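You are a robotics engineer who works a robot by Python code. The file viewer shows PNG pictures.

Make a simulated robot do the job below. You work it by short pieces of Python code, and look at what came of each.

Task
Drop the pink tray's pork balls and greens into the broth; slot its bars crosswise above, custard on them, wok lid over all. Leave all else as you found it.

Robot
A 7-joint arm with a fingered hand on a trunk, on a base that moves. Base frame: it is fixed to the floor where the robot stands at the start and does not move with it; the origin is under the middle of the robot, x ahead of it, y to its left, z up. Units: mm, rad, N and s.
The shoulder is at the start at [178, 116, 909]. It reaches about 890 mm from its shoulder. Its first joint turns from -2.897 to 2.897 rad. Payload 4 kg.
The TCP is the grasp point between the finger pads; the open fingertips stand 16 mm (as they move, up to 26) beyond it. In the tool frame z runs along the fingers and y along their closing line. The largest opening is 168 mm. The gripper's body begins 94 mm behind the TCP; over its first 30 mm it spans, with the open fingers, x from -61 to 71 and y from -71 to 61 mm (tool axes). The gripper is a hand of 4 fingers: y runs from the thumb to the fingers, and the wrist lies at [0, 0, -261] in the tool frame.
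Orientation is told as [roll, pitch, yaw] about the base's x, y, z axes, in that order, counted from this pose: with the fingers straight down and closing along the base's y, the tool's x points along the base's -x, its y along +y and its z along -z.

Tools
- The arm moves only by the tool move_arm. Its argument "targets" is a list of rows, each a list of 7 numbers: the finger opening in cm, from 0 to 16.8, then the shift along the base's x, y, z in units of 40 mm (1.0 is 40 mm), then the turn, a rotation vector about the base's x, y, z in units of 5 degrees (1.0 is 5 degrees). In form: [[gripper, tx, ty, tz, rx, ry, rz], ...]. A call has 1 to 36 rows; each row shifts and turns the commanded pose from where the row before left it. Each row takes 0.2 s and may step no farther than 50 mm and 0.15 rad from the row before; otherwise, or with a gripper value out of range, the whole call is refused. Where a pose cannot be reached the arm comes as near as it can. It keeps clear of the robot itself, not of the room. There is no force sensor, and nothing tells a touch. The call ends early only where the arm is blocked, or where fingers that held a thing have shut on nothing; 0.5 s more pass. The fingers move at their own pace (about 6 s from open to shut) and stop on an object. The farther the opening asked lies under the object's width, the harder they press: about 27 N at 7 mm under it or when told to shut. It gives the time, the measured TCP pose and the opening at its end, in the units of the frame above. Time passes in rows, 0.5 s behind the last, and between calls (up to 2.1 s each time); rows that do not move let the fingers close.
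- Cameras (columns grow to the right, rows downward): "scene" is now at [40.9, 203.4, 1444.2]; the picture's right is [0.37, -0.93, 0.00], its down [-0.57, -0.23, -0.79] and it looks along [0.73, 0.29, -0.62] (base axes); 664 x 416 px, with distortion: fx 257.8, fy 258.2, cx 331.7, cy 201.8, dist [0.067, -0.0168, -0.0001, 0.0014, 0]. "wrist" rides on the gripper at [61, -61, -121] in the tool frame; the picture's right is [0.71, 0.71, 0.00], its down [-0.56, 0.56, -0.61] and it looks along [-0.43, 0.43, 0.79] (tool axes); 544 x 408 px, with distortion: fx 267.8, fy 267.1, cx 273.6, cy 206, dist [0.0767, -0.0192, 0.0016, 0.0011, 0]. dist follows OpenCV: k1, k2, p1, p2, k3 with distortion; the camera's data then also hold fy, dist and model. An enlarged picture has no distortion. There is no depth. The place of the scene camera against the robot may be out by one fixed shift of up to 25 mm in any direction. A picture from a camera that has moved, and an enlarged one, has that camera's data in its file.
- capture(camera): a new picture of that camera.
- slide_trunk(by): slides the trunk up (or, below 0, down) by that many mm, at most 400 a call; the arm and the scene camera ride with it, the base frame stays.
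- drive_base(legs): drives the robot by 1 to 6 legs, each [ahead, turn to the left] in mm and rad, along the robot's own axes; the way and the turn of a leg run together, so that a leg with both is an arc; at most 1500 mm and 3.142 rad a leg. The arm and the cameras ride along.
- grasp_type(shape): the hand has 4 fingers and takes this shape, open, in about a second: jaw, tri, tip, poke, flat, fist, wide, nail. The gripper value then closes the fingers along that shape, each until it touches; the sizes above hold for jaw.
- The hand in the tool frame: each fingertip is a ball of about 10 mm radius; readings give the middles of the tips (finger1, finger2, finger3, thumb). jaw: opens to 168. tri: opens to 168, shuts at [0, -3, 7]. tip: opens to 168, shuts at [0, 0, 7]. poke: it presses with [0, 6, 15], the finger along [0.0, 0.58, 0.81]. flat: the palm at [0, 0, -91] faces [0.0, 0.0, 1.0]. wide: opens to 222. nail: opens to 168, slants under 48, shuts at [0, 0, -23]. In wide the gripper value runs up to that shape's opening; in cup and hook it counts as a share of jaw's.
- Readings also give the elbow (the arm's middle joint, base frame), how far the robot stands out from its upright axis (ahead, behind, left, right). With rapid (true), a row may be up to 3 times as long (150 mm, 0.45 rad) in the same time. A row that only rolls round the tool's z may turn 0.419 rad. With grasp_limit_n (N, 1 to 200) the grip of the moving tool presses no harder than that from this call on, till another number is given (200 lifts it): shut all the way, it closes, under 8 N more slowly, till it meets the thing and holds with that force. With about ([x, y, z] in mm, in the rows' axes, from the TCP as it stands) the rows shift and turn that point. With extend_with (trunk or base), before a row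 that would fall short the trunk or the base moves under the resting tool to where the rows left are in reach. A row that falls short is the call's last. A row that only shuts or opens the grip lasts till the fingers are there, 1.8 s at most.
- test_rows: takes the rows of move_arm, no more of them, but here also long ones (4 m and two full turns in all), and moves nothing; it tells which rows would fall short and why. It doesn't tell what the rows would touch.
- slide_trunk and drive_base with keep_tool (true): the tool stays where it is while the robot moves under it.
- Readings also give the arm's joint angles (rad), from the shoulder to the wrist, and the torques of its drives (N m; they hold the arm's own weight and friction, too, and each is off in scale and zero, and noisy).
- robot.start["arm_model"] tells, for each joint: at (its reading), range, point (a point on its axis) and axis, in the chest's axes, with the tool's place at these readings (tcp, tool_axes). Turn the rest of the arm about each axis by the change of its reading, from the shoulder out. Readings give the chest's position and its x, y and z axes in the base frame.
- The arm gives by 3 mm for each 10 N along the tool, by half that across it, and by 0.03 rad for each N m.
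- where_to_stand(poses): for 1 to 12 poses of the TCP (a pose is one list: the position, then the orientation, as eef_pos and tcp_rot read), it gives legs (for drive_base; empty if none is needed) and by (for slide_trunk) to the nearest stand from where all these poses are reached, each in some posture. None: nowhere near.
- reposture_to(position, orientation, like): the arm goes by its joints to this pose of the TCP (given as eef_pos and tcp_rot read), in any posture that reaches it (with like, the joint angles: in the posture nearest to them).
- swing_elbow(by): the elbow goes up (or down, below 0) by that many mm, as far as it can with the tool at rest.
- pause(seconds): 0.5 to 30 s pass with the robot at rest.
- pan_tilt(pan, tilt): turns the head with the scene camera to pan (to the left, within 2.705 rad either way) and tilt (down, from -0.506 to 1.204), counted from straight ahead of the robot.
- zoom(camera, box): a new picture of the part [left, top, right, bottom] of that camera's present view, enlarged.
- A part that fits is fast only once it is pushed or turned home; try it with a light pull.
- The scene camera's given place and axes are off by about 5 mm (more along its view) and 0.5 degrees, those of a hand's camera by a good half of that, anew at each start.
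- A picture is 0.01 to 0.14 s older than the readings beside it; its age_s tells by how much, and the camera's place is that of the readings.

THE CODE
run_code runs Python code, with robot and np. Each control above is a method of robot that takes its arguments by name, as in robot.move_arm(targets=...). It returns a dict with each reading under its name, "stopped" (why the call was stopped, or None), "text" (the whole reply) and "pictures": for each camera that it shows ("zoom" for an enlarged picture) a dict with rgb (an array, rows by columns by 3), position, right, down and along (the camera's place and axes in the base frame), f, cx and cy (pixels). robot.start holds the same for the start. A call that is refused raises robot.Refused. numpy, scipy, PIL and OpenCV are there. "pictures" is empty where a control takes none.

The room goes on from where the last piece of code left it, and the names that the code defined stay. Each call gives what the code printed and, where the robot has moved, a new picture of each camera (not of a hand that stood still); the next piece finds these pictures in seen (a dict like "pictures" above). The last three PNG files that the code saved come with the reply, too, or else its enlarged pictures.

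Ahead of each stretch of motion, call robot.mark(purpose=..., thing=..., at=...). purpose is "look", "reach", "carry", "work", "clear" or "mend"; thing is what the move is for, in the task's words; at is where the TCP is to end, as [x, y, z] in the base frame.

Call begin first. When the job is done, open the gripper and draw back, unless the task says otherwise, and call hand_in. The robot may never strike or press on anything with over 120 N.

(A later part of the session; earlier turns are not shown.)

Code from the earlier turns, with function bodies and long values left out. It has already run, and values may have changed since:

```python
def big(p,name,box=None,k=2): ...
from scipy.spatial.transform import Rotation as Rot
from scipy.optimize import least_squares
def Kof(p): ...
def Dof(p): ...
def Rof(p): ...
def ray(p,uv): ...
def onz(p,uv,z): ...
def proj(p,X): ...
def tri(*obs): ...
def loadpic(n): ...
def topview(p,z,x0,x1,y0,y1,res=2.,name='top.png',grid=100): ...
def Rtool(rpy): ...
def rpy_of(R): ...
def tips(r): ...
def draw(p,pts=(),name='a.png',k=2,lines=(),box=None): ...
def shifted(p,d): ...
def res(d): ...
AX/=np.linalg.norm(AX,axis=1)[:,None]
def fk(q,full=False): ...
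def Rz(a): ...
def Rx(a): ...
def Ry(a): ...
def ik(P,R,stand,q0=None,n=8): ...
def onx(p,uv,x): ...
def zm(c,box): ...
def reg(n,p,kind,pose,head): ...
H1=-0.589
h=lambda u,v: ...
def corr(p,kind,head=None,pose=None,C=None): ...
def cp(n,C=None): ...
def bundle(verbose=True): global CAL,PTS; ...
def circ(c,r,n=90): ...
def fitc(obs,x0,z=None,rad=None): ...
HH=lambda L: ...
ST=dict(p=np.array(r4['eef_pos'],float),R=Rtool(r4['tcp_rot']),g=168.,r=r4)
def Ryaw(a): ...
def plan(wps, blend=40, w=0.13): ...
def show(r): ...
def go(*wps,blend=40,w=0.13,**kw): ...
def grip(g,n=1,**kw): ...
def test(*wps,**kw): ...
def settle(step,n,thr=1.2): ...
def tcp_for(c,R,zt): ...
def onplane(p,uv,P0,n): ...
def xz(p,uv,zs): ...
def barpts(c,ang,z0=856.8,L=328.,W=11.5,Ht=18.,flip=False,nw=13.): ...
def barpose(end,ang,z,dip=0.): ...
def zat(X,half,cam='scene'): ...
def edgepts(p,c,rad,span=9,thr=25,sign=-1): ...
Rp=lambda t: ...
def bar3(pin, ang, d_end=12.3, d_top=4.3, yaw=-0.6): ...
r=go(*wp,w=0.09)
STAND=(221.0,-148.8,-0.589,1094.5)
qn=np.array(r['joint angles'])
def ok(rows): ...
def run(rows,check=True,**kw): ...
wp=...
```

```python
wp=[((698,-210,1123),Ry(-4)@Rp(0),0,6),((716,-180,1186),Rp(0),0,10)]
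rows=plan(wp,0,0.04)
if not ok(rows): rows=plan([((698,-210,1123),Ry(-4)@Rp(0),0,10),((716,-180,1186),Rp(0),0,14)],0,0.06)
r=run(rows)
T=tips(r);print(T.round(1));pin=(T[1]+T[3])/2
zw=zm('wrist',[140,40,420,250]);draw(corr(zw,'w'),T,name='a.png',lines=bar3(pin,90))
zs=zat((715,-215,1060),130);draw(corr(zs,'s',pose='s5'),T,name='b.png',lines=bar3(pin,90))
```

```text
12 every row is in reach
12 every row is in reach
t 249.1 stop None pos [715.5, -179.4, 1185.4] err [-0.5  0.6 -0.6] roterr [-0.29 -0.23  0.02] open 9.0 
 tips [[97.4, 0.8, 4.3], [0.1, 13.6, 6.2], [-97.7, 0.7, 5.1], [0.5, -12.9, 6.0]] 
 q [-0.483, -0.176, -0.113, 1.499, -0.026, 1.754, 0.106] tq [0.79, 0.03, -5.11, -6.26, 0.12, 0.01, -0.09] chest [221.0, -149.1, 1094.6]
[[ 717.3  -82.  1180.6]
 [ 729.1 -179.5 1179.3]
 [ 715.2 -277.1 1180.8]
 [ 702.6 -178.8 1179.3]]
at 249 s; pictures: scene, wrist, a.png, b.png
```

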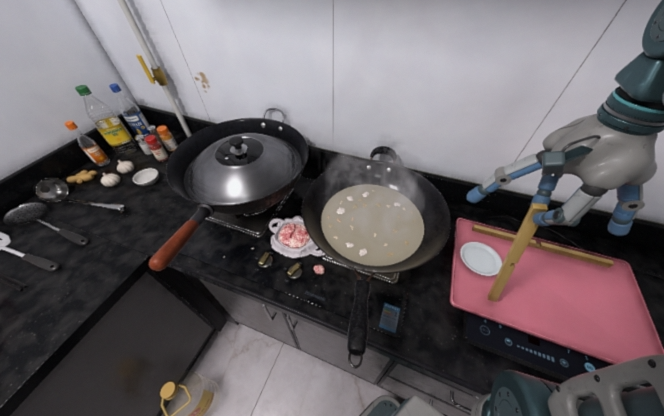

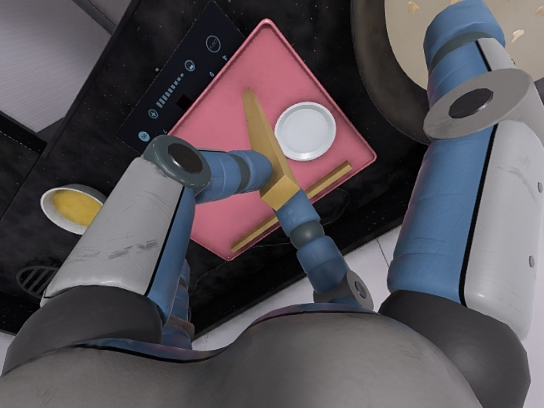

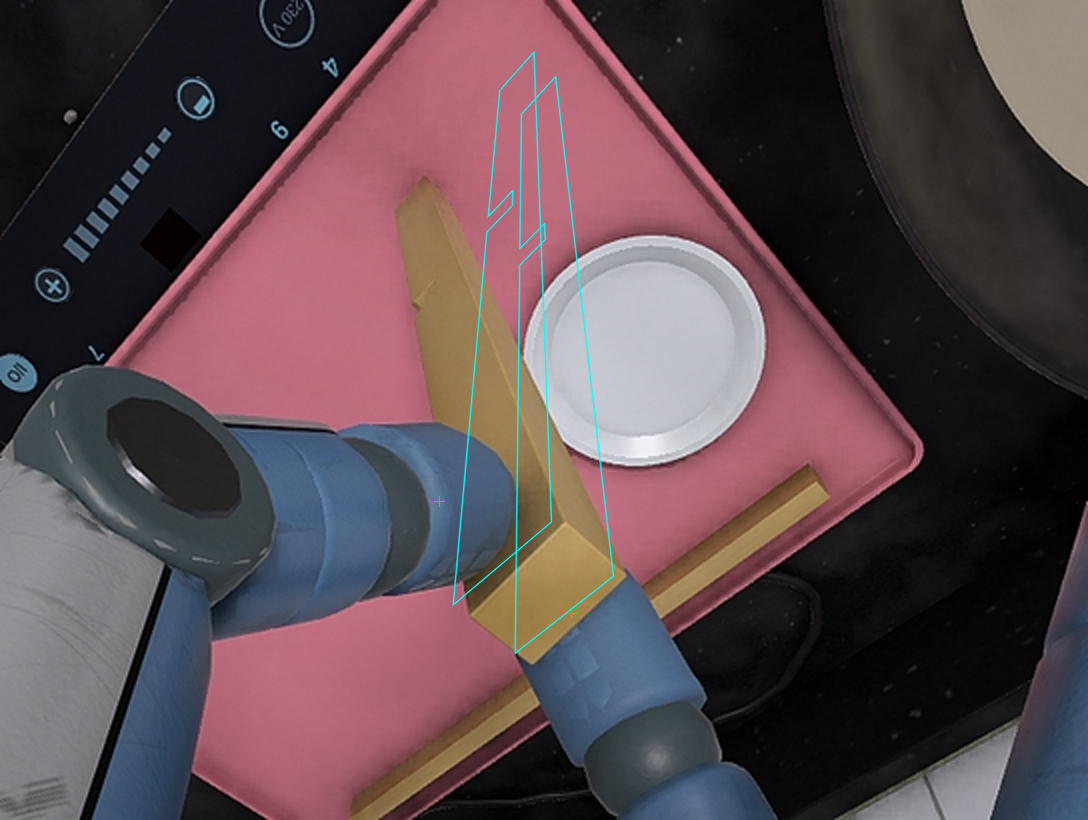

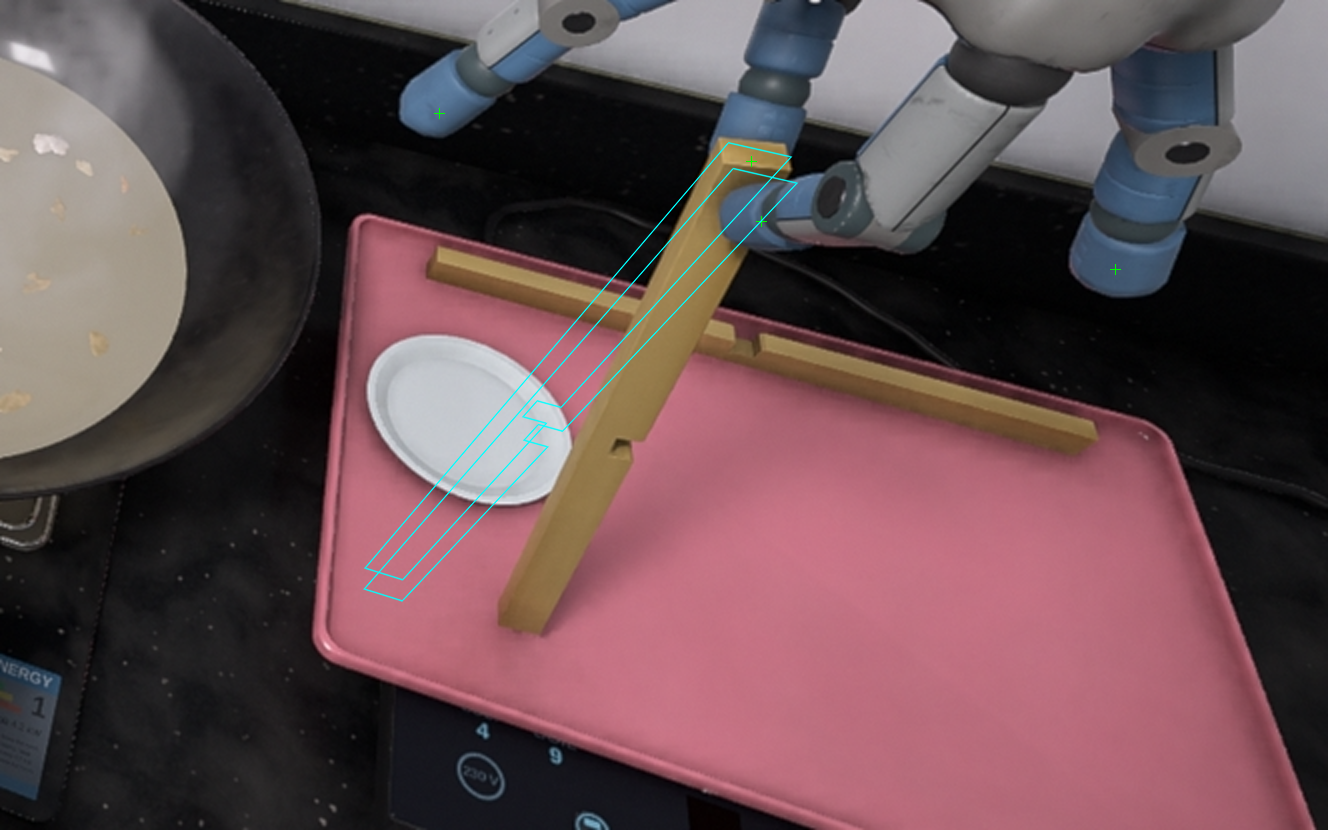

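```python
def fitbar(obs,c0,R0_):
    # local axes: a along, b across, z toward the notch side; origin in the middle
    def f(x):
        R=Rot.from_rotvec(x[3:]).as_matrix()@R0_;out=[]
        for p,loc,uv in obs:
            X=x[:3]+R@np.array(loc,float);o,d=ray(p,h(*uv));out+=list(np.cross(d,X-o))
        return np.array(out)
    o=least_squares(f,np.r_[c0,0,0,0],loss='soft_l1');R=Rot.from_rotvec(o.x[3:]).as_matrix()@R0_
    return o.x[:3],R,np.linalg.norm(o.fun.reshape(-1,3),axis=1).round(1)
def barl(c,R): return [np.array(c)+L@R.T for L in barpts((0,0),0,z0=-9)]
cs=corr(zs,'s',pose='s5');cw=corr(zw,'w')
Rb0=Rx(78)@Rz(90)   # a: foot->pinch end, b: toward the robot (-x), z: notch side
E=164;W=5.75
obs=[(cs,(-E,W,-9),(500,627)),(cs,(-E,W,9),(543,635)),(cs,(-E,-W,-9),(498,613)),(cs,(E,-W,-9),(720,137)),(cs,(E,-W,9),(785,142)),(cs,(E,W,-9),(725,165)),(cs,(E,W,9),(790,168)),
(cw,(-E,W,9),(395,211)),(cw,(-E,W,-9),(424,177)),(cw,(E,W,-9),(565,523)),(cw,(E,-W,-9),(626,575)),(cw,(E,-W,9),(533,663)),(cw,(E,W,9),(470,613))]
cb,Rb,res=fitbar(obs,[715,-210,1030],Rb0);print(cb.round(1),Rb.round(3),res)
print('pin in bar',(Rb.T@(pin-cb)).round(1))
for loc in[(-E,0,-9),(-E,0,9)]: print((cb+Rb@np.array(loc)).round(1))
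draw(cs,name='b.png',lines=barl(cb,Rb)+barpts((926.4,-362.3),88.3))
reg('P1',zs,'s','s5',H1)
```

```text
[ 716.  -203.5 1032. ] [[ 0.009 -1.     0.018]
 [ 0.19  -0.016 -0.982]
 [ 0.982  0.012  0.19 ]] [0.6 0.8 4.  0.5 0.9 0.4 1.2 2.  1.3 0.7 0.9 0.5 0.7]
pin in bar [149.2   1.6   4. ]
[ 714.4 -225.8  869.3]
[ 714.7 -243.5  872.7]
at 249 s; pictures: b.png
```

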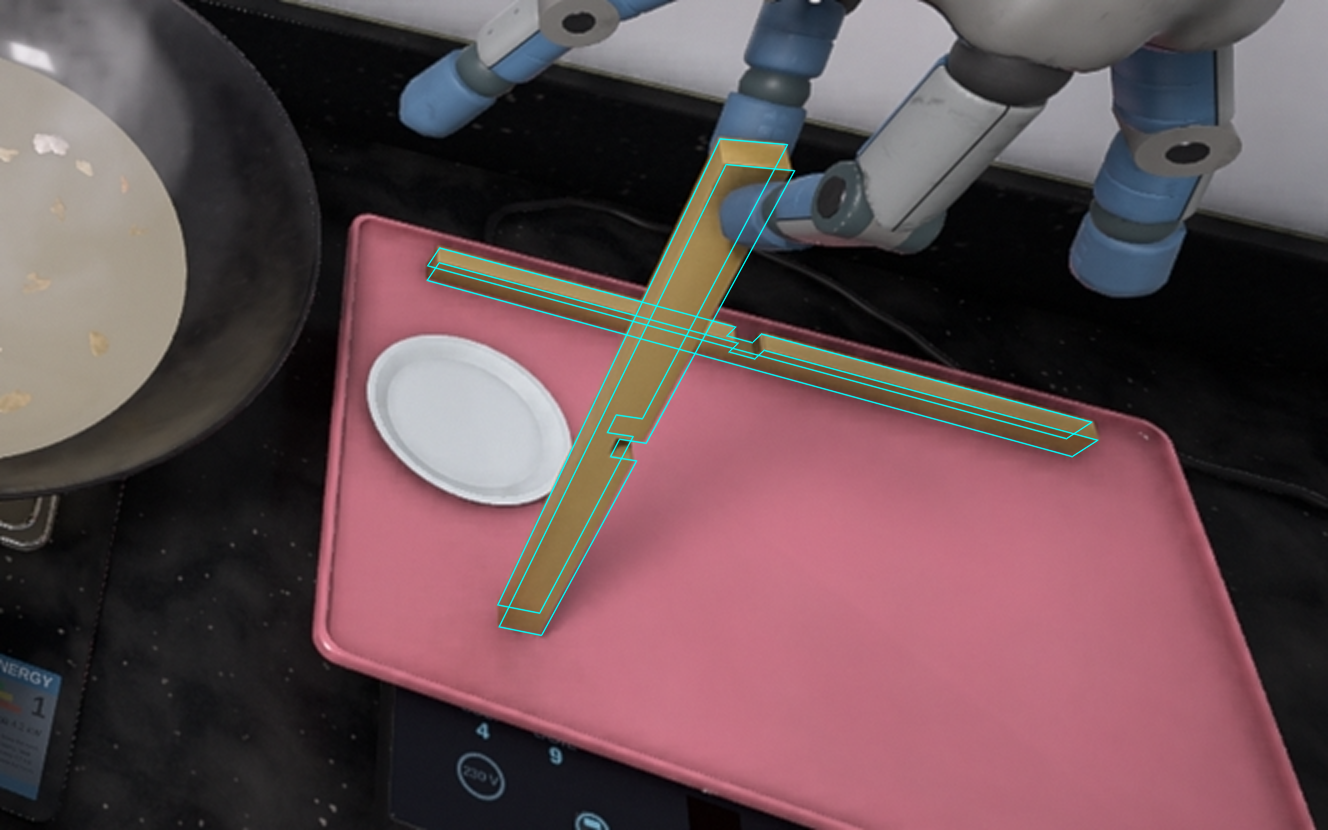

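```python
y0=-200.
wp=[((716.4,-141,1179),Rp(0),0,14),((716.4,-141,1173.2),Rp(0),0,4),((716,-195,1173.2),Rp(0),0,16)]
for b in(8,16,24,32,40,48,56,64,72,80,85,88.2):
    rad=np.interp(b,[8,50],[311.5,315]);s,c_=np.sin(np.radians(b)),np.cos(np.radians(b))
    y=y0-rad*s+5*c_;zz=856.8+rad*c_+5*s;t=np.interp(b,[56,85],[0,10])
    wp.append((tcp_for((716+(y+195)*0.0105,y,zz),Rp(t),6),Rp(t),0,22 if b<81 else (14 if b<86 else 7)))
rows=plan(wp,8,0.08);print(len(rows),wp[-1][0])
r=run(rows)
T=tips(r);print(T.round(1));pin=(T[1]+T[3])/2
zw=zm('wrist',[140,40,420,250]);draw(corr(zw,'w'),T,name='a.png',lines=bar3(pin,178.2,14.8,5))
zs=zat((715,-365,870),130);draw(corr(zs,'s',pose='s5'),T,name='b.png',lines=bar3(pin,178.2,14.8,5))
```

```text
34 [ 712.632 -515.729  877.601]
34 every row is in reach
t 256.2 stop None pos [712.5, -514.1, 878.8] err [-0.1  1.6  1.2] roterr [-0.03 -0.23  0.26] open 9.7 
 tips [[97.4, 0.8, 4.3], [0.6, 14.3, 5.8], [-97.2, 0.3, 4.8], [0.5, -12.9, 6.0]] 
 q [0.141, 0.009, 0.585, 1.693, -0.234, 0.967, -0.55] tq [0.4, 0.01, -10.73, -5.27, -0.13, 0.13, -0.04] chest [220.9, -149.2, 1094.6]
[[ 713.8 -417.4  891.4]
 [ 726.8 -512.6  873.2]
 [ 712.3 -609.   857.2]
 [ 699.6 -512.5  872.9]]
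at 256 s; pictures: scene, wrist, a.png, b.png
```

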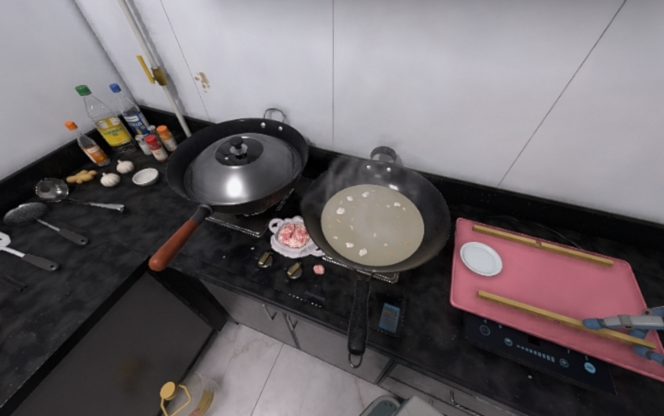

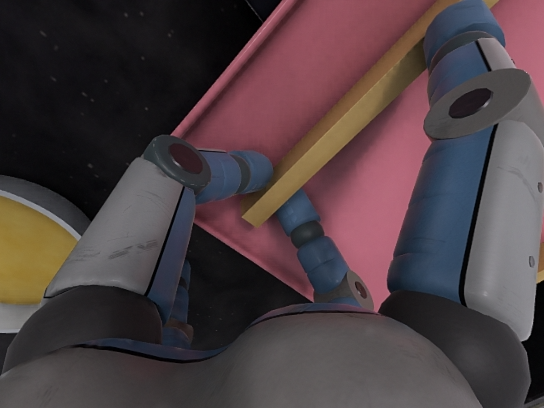

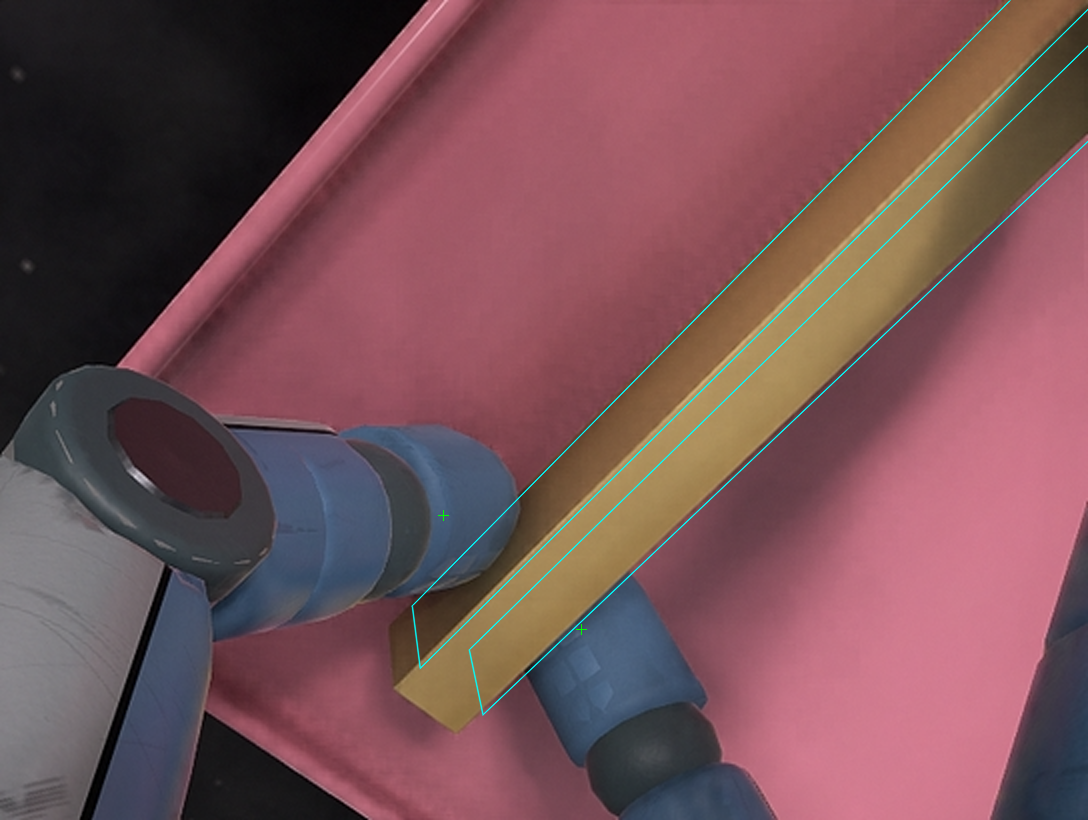

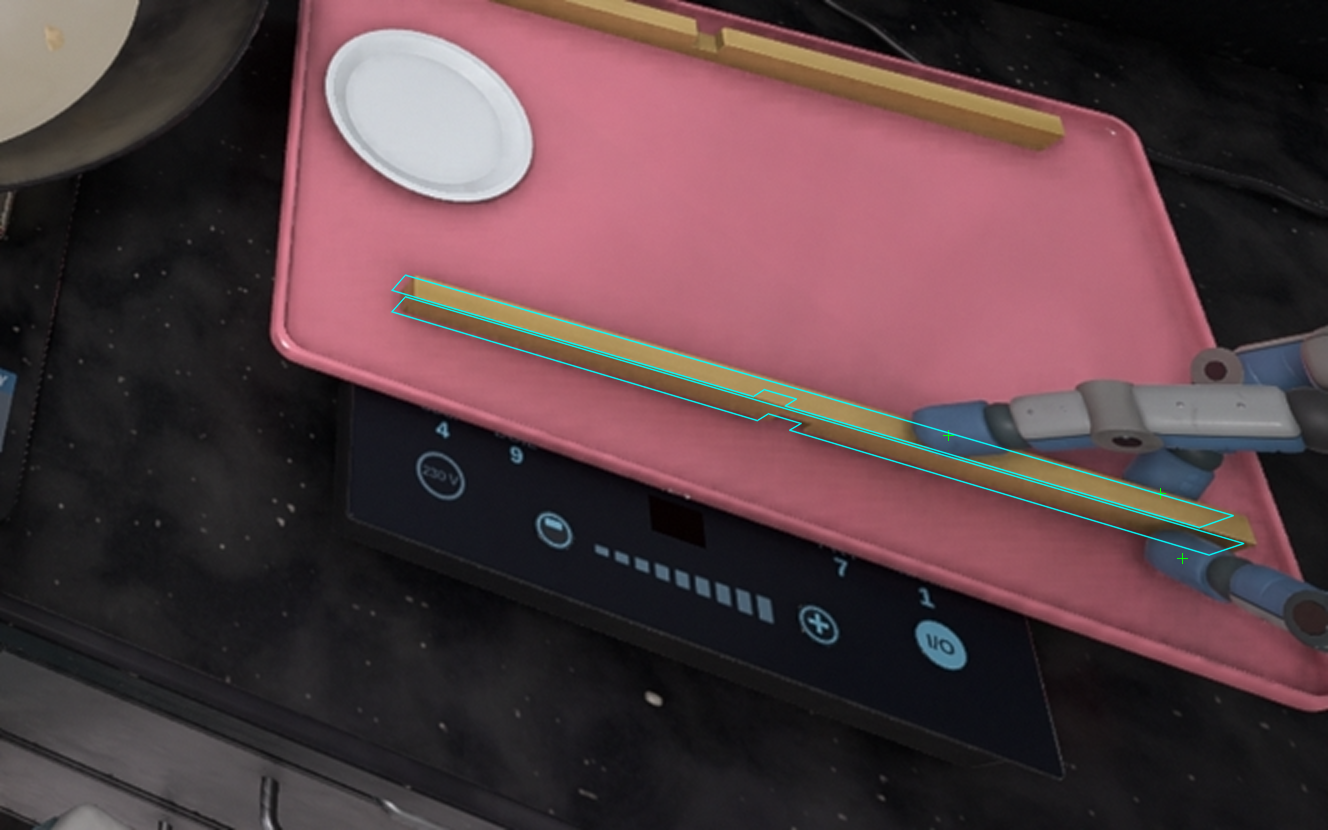

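```python
r=go((ST['p']+[0,0,-3.2],Rp(12),0,4))
robot.mark(purpose='clear',thing='bar (front one)',at=[740,-495,935])
r=run([[1.45,0,0,0,0,0,0]]*2+[[2.8,0,0,0,0,0,0]])
T=tips(r);print(T.round(1))
zs=zat((715,-365,870),130);draw(corr(zs,'s',pose='s5'),T,name='b.png',lines=barpts((714.3,-367),89.4,flip=True))
zb=zat((926.4,-362.3,870),40);draw(corr(zb,'s',pose='s5'),name='a.png',lines=barpts((926.4,-362.3),88.3))
```

```text
3 every row is in reach
t 257.3 stop None pos [713.5, -514.4, 873.7] err [ 0.9  1.3 -0.7] roterr [-0.08  0.    0.36] open 9.7 
 tips [[97.4, 0.8, 4.3], [0.6, 14.3, 5.8], [-97.2, 0.3, 4.8], [0.5, -12.9, 6.0]] 
 q [0.148, 0.023, 0.62, 1.655, -0.279, 0.993, -0.529] tq [0.38, 0.23, -11.26, -5.22, -0.22, 0.12, 0.01] chest [220.9, -149.3, 1094.6]
t 259.0 stop None pos [713.6, -514.1, 873.8] err [ 1.   1.6 -0.6] roterr [-0.2  -0.11  0.34] open 29.5 
 tips [[122.6, -0.2, -11.4], [0.3, 24.3, 5.9], [-123.4, -0.2, -11.0], [0.5, -22.6, 6.2]] 
 q [0.147, 0.023, 0.618, 1.656, -0.279, 0.991, -0.529] tq [0.34, -0.02, -10.89, -5.29, -0.26, 0.32, -0.04] chest [220.9, -149.2, 1094.6]
[[ 713.9 -396.4  910. ]
 [ 737.9 -512.7  868.1]
 [ 712.9 -637.1  859.3]
 [ 691.  -512.2  867.8]]
at 259 s; pictures: scene, wrist, b.png, a.png
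```

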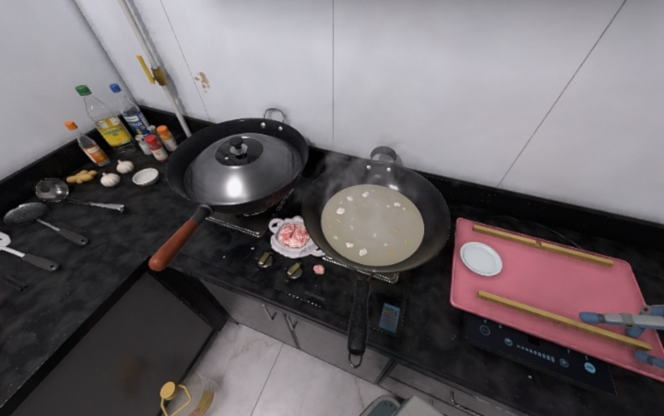

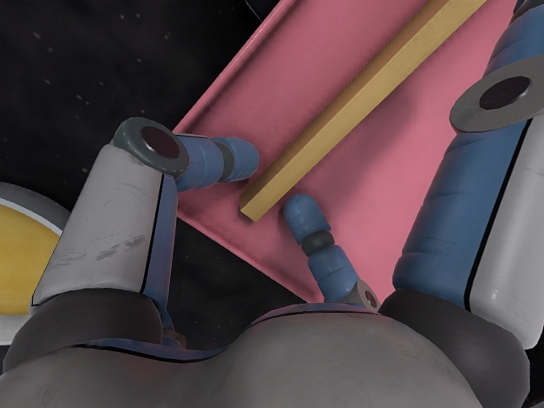

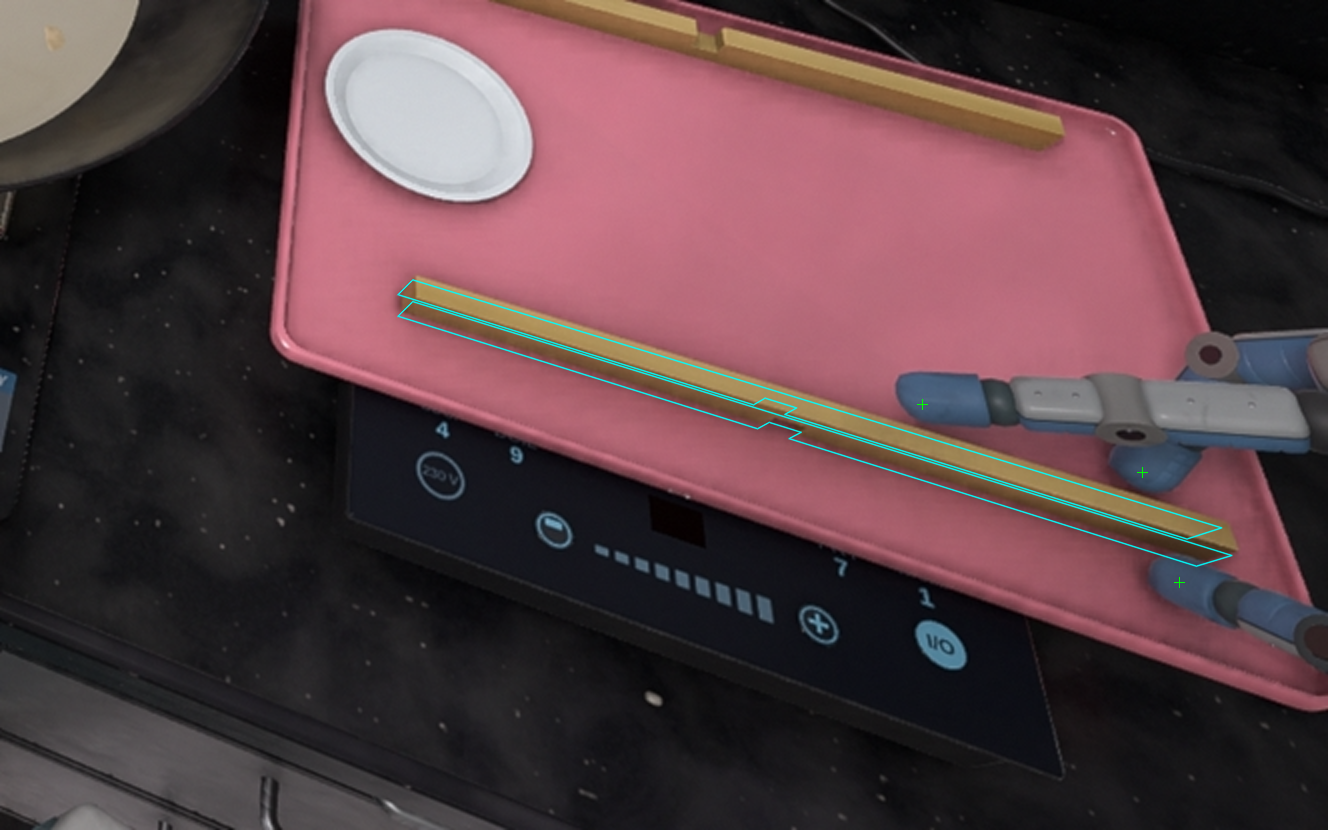

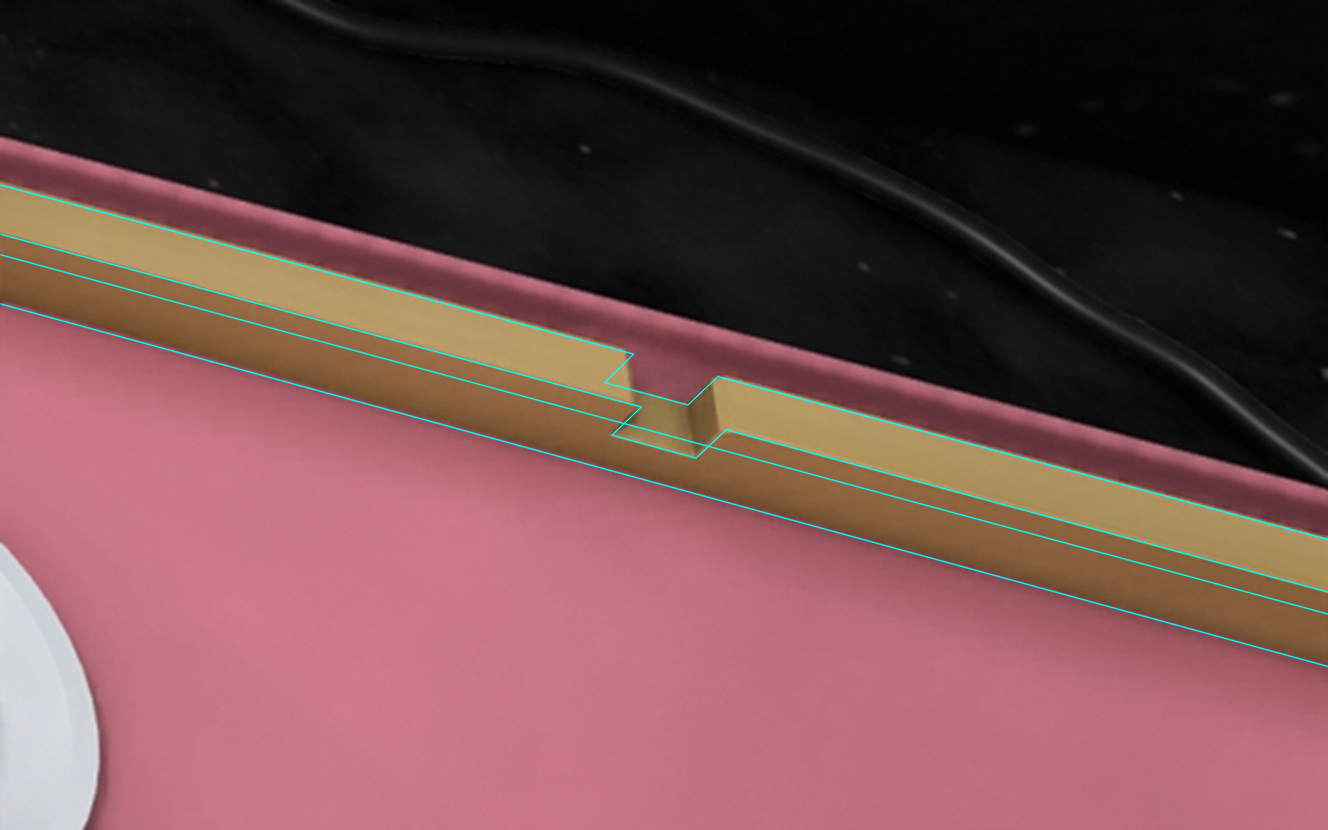

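```python
c=corr(zs,'s',pose='s5');reg('P2',zs,'s','s5',H1)
print('F top corners',[onz(c,h(*uv),874.8).round(1) for uv in[(416,276),(416,299),(1226,524),(1238,551)]])
zh=zm('scene',[280,135,470,375]);reg('P3',zh,'s','s5',H1)
r=go((ST['p']+[0,0,28],Rp(10),28,14),((735,-500,935),Ryaw(-84),28,18),grasp_limit_n=200)
robot.mark(purpose='reach',thing='bar (rear one)',at=[920,-362,875])
r=robot.grasp_type(shape='jaw');ST['g']=168
RB=Ryaw(88.3-135.7)
r=go(((900,-378,945),Ryaw(-52),33,10),((923,-361.5,897),RB,33,8))
T=tips(r);print(T.round(1))
zw=zm('wrist',[174,125,374,275]);draw(corr(zw,'w'),T,name='a.png',lines=barpts((926.4,-361.6),88.3))
draw(cp('P3'),[(842.7,97.5,887.5)],name='b.png',lines=[circ((842.7,97.5,887.5),154.6),circ((842.7,97.5,953),207)]+[np.array([842.7,97.5,0])+np.array([[-410,0,995],[-207,0,950],[0,0,887.5],[207,0,953],[260,0,975]])@Rz(7.1).T])
```

```text
F top corners [array([ 724.2, -204.8,  874.8]), array([ 711.9, -204.6,  874.8]), array([ 720.6, -533.5,  874.8]), array([ 709.6, -534.2,  874.8])]
7 every row is in reach
t 260.9 stop None pos [736.4, -498.8, 935.5] err [1.4 1.2 0.5] roterr [-0.16 -0.13 -0.17] open 30.1 
 tips [[124.5, -0.9, -11.6], [0.3, 24.3, 5.9], [-123.7, 0.0, -12.1], [-0.2, -23.7, 6.2]] 
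 q [0.073, -0.094, 0.401, 1.74, 0.003, 0.997, -0.675] tq [0.23, -0.08, -9.83, -5.76, 0.11, 0.19, -0.04] chest [220.8, -149.3, 1094.6]
29 every row is in reach
t 268.0 stop None pos [923.9, -359.5, 897.1] err [0.9 2.  0.1] roterr [ 0.12 -0.13  0.02] open 32.6 
 tips [[24.2, 0.7, 7.1], [0.0, 25.8, 6.7], [-25.4, -0.3, 6.6], [0.4, -26.2, 7.2]] 
 q [-0.18, -0.188, 0.927, 0.991, -0.007, 1.22, -0.96] tq [0.55, -0.02, -14.0, -6.22, 0.09, -0.06, -0.05] chest [220.8, -149.1, 1094.6]
[[ 908.  -341.2  890. ]
 [ 942.9 -342.   890.5]
 [ 940.9 -378.4  890.5]
 [ 904.4 -376.9  889.8]]
at 268 s; pictures: scene, wrist, a.png, b.png
```

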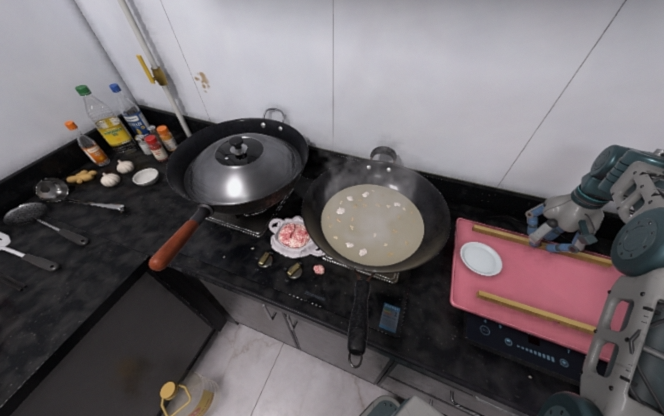

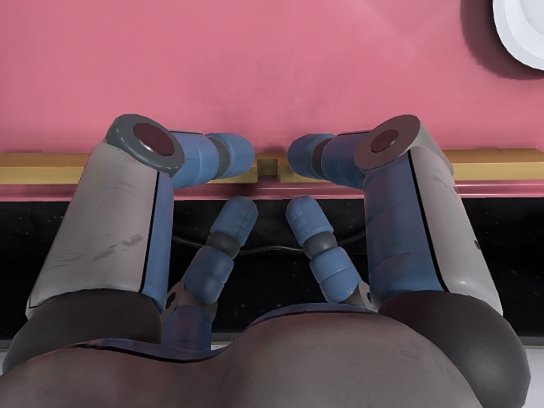

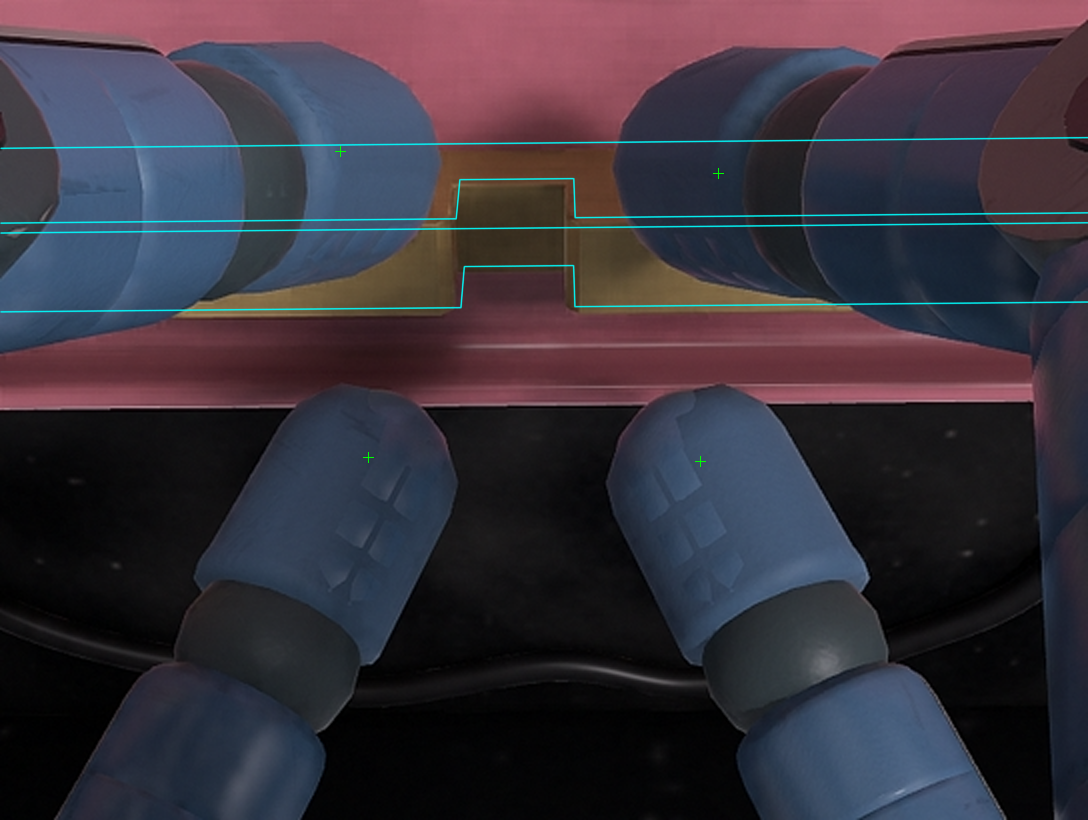

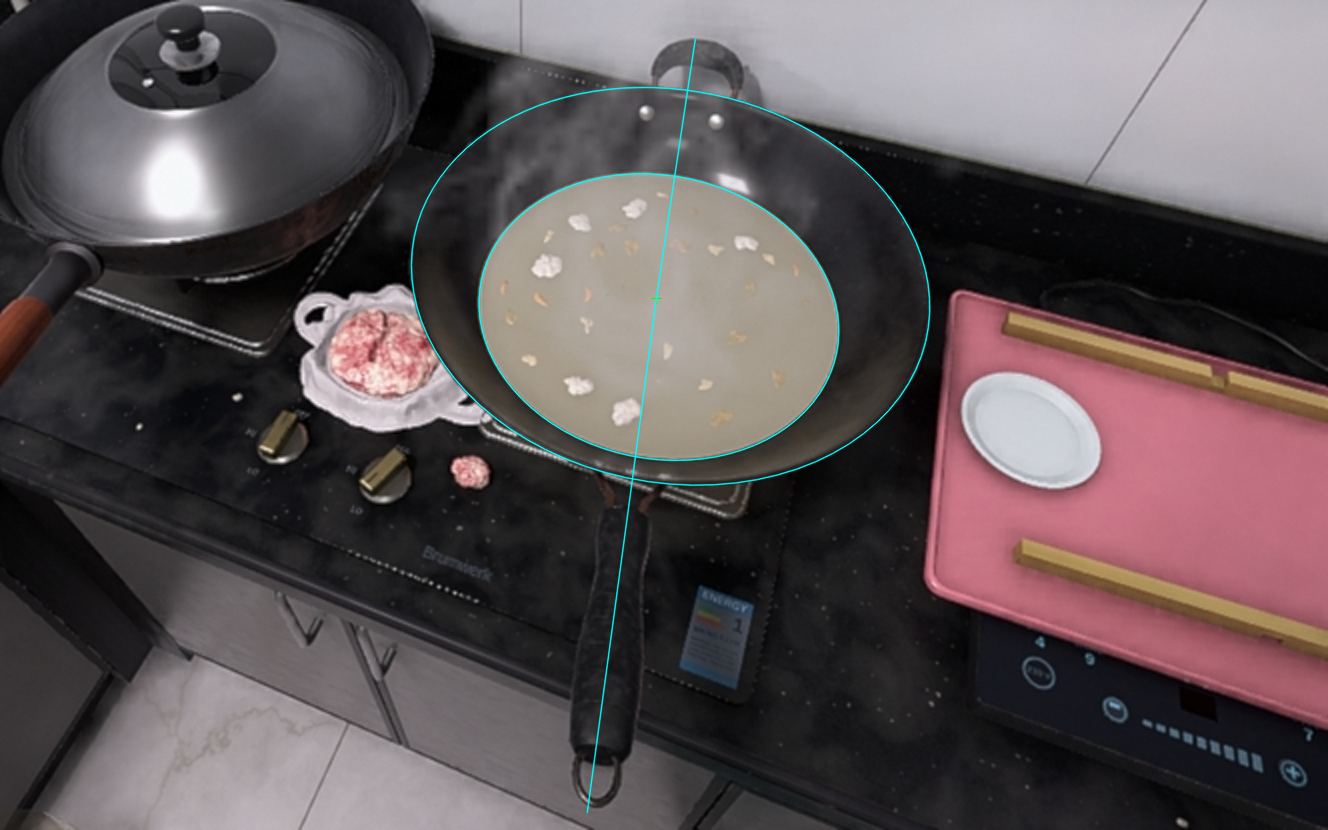

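```python
r=go(((923.5,-363.7,881),RB,33,7),((919,-363.6,875.6),RB,33,3),blend=3)
r=grip(0,1,grasp_limit_n=18)
T=tips(r);print(T.round(1))
cB=T.mean(0)
zw=zm('wrist',[174,125,374,275]);draw(corr(zw,'w'),T,name='a.png',lines=barpts(cB,88.3))
zs=zat((922,-362,870),100);draw(corr(zs,'s',pose='s5'),T,name='b.png',lines=barpts(cB,88.3))
```

```text
7 every row is in reach
t 269.6 stop None pos [920.6, -362.6, 876.0] err [1.6 1.  0.4] roterr [ 0.03 -0.2   0.02] open 32.6 
 tips [[24.2, 0.7, 7.1], [0.0, 25.8, 6.7], [-25.4, -0.3, 6.6], [0.4, -26.2, 7.2]] 
 q [-0.168, -0.197, 0.941, 1.044, -0.005, 1.154, -0.963] tq [0.87, 0.18, -13.47, -6.07, 0.04, 0.15, -0.05] chest [221.0, -149.1, 1094.6]
t 271.1 stop None pos [920.4, -362.7, 875.7] err [1.4 0.9 0.1] roterr [ 0.12 -0.13  0.02] open 21.1 
 tips [[15.5, 0.1, 5.1], [-0.4, 18.0, 5.7], [-18.6, -0.1, 4.5], [0.4, -15.8, 4.0]] 
 q [-0.168, -0.197, 0.941, 1.044, -0.005, 1.155, -0.963] tq [0.43, 0.06, -13.86, -6.62, 0.06, 0.07, -0.06] chest [221.0, -149.1, 1094.5]
[[ 910.  -351.2  870.6]
 [ 933.9 -350.8  870.1]
 [ 932.9 -376.4  871.2]
 [ 908.5 -373.1  871.7]]
at 271 s; pictures: scene, wrist, a.png, b.png
```

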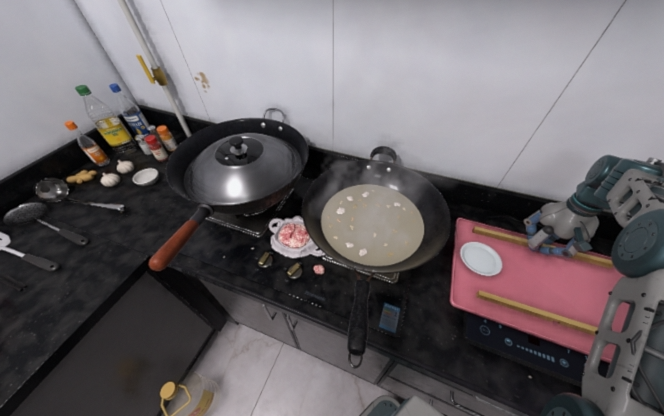

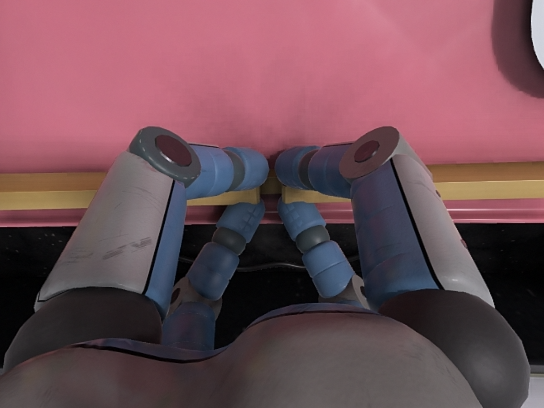

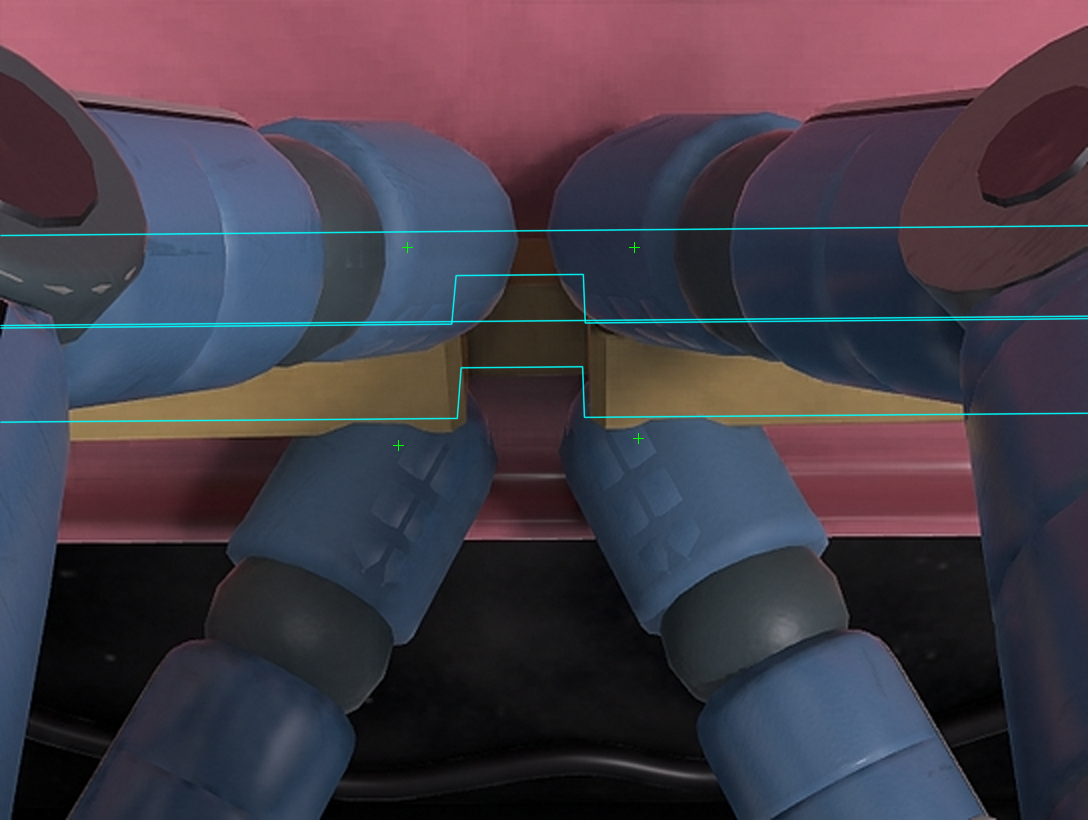

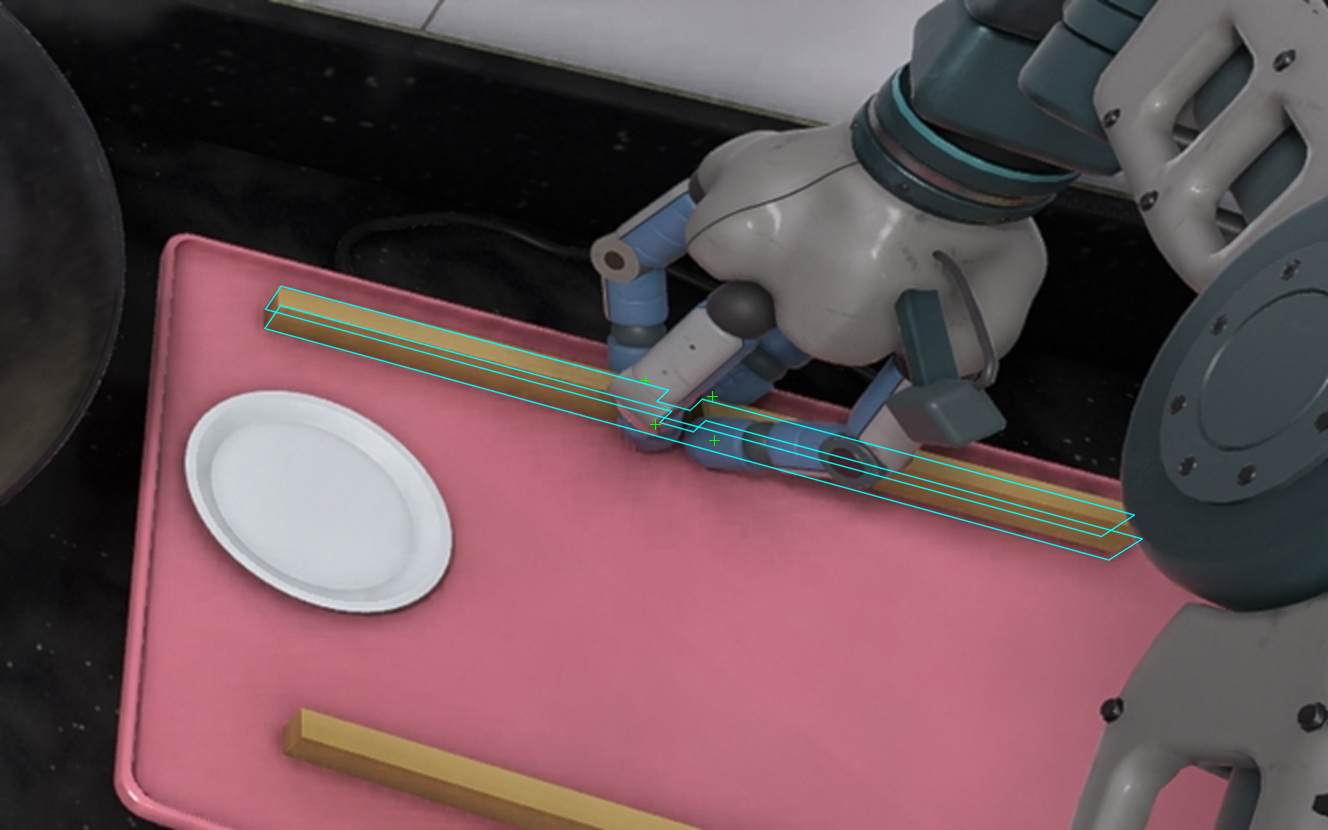

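```python
robot.mark(purpose='carry',thing='bar (notch up), into the wok above the broth',at=[841.5,99.8,915])
RW=Ryaw(-128.4)
r=go(((918,-363.6,905),RB,0,10),((905,-340,1000),Ryaw(-56),0,24),((841.5,99.8,1015),RW,0,30),((841.5,99.8,936),RW,0,16),blend=50)
T=tips(r);print(T.round(1))
cB=T.mean(0);z0=r['eef_pos'][2]-18.9
zw=robot.capture(camera='wrist')['pictures']['wrist'];draw(corr(zw,'w'),T,name='a.png',lines=barpts(cB,7.7,z0)+[circ((842.7,97.5,887.5),154.6)])
zs=zat((842,97,900),90);draw(corr(zs,'s',pose='s5'),T,name='b.png',lines=barpts(cB,7.7,z0)+[circ((842.7,97.5,887.5),154.6)])
```

```text
28 every row is in reach
t 277.2 stop None pos [843.1, 98.6, 936.3] err [ 1.6 -1.2  0.3] roterr [-0.1  -0.22  0.29] open 21.8 
 tips [[15.5, 0.1, 5.1], [-0.3, 17.8, 5.2], [-18.6, -0.1, 4.5], [0.4, -15.8, 4.0]] 
 q [-0.873, -0.239, 0.696, 1.26, 0.012, 1.182, 1.176] tq [0.61, -0.2, -12.77, -6.26, -0.03, -0.05, -0.01] chest [220.9, -148.9, 1094.6]
[[852.8 110.7 931.2]
 [856.9  87.4 931.2]
 [831.6  84.  931.8]
 [830.9 108.7 932.2]]
at 277 s; pictures: scene, wrist, a.png, b.png
```

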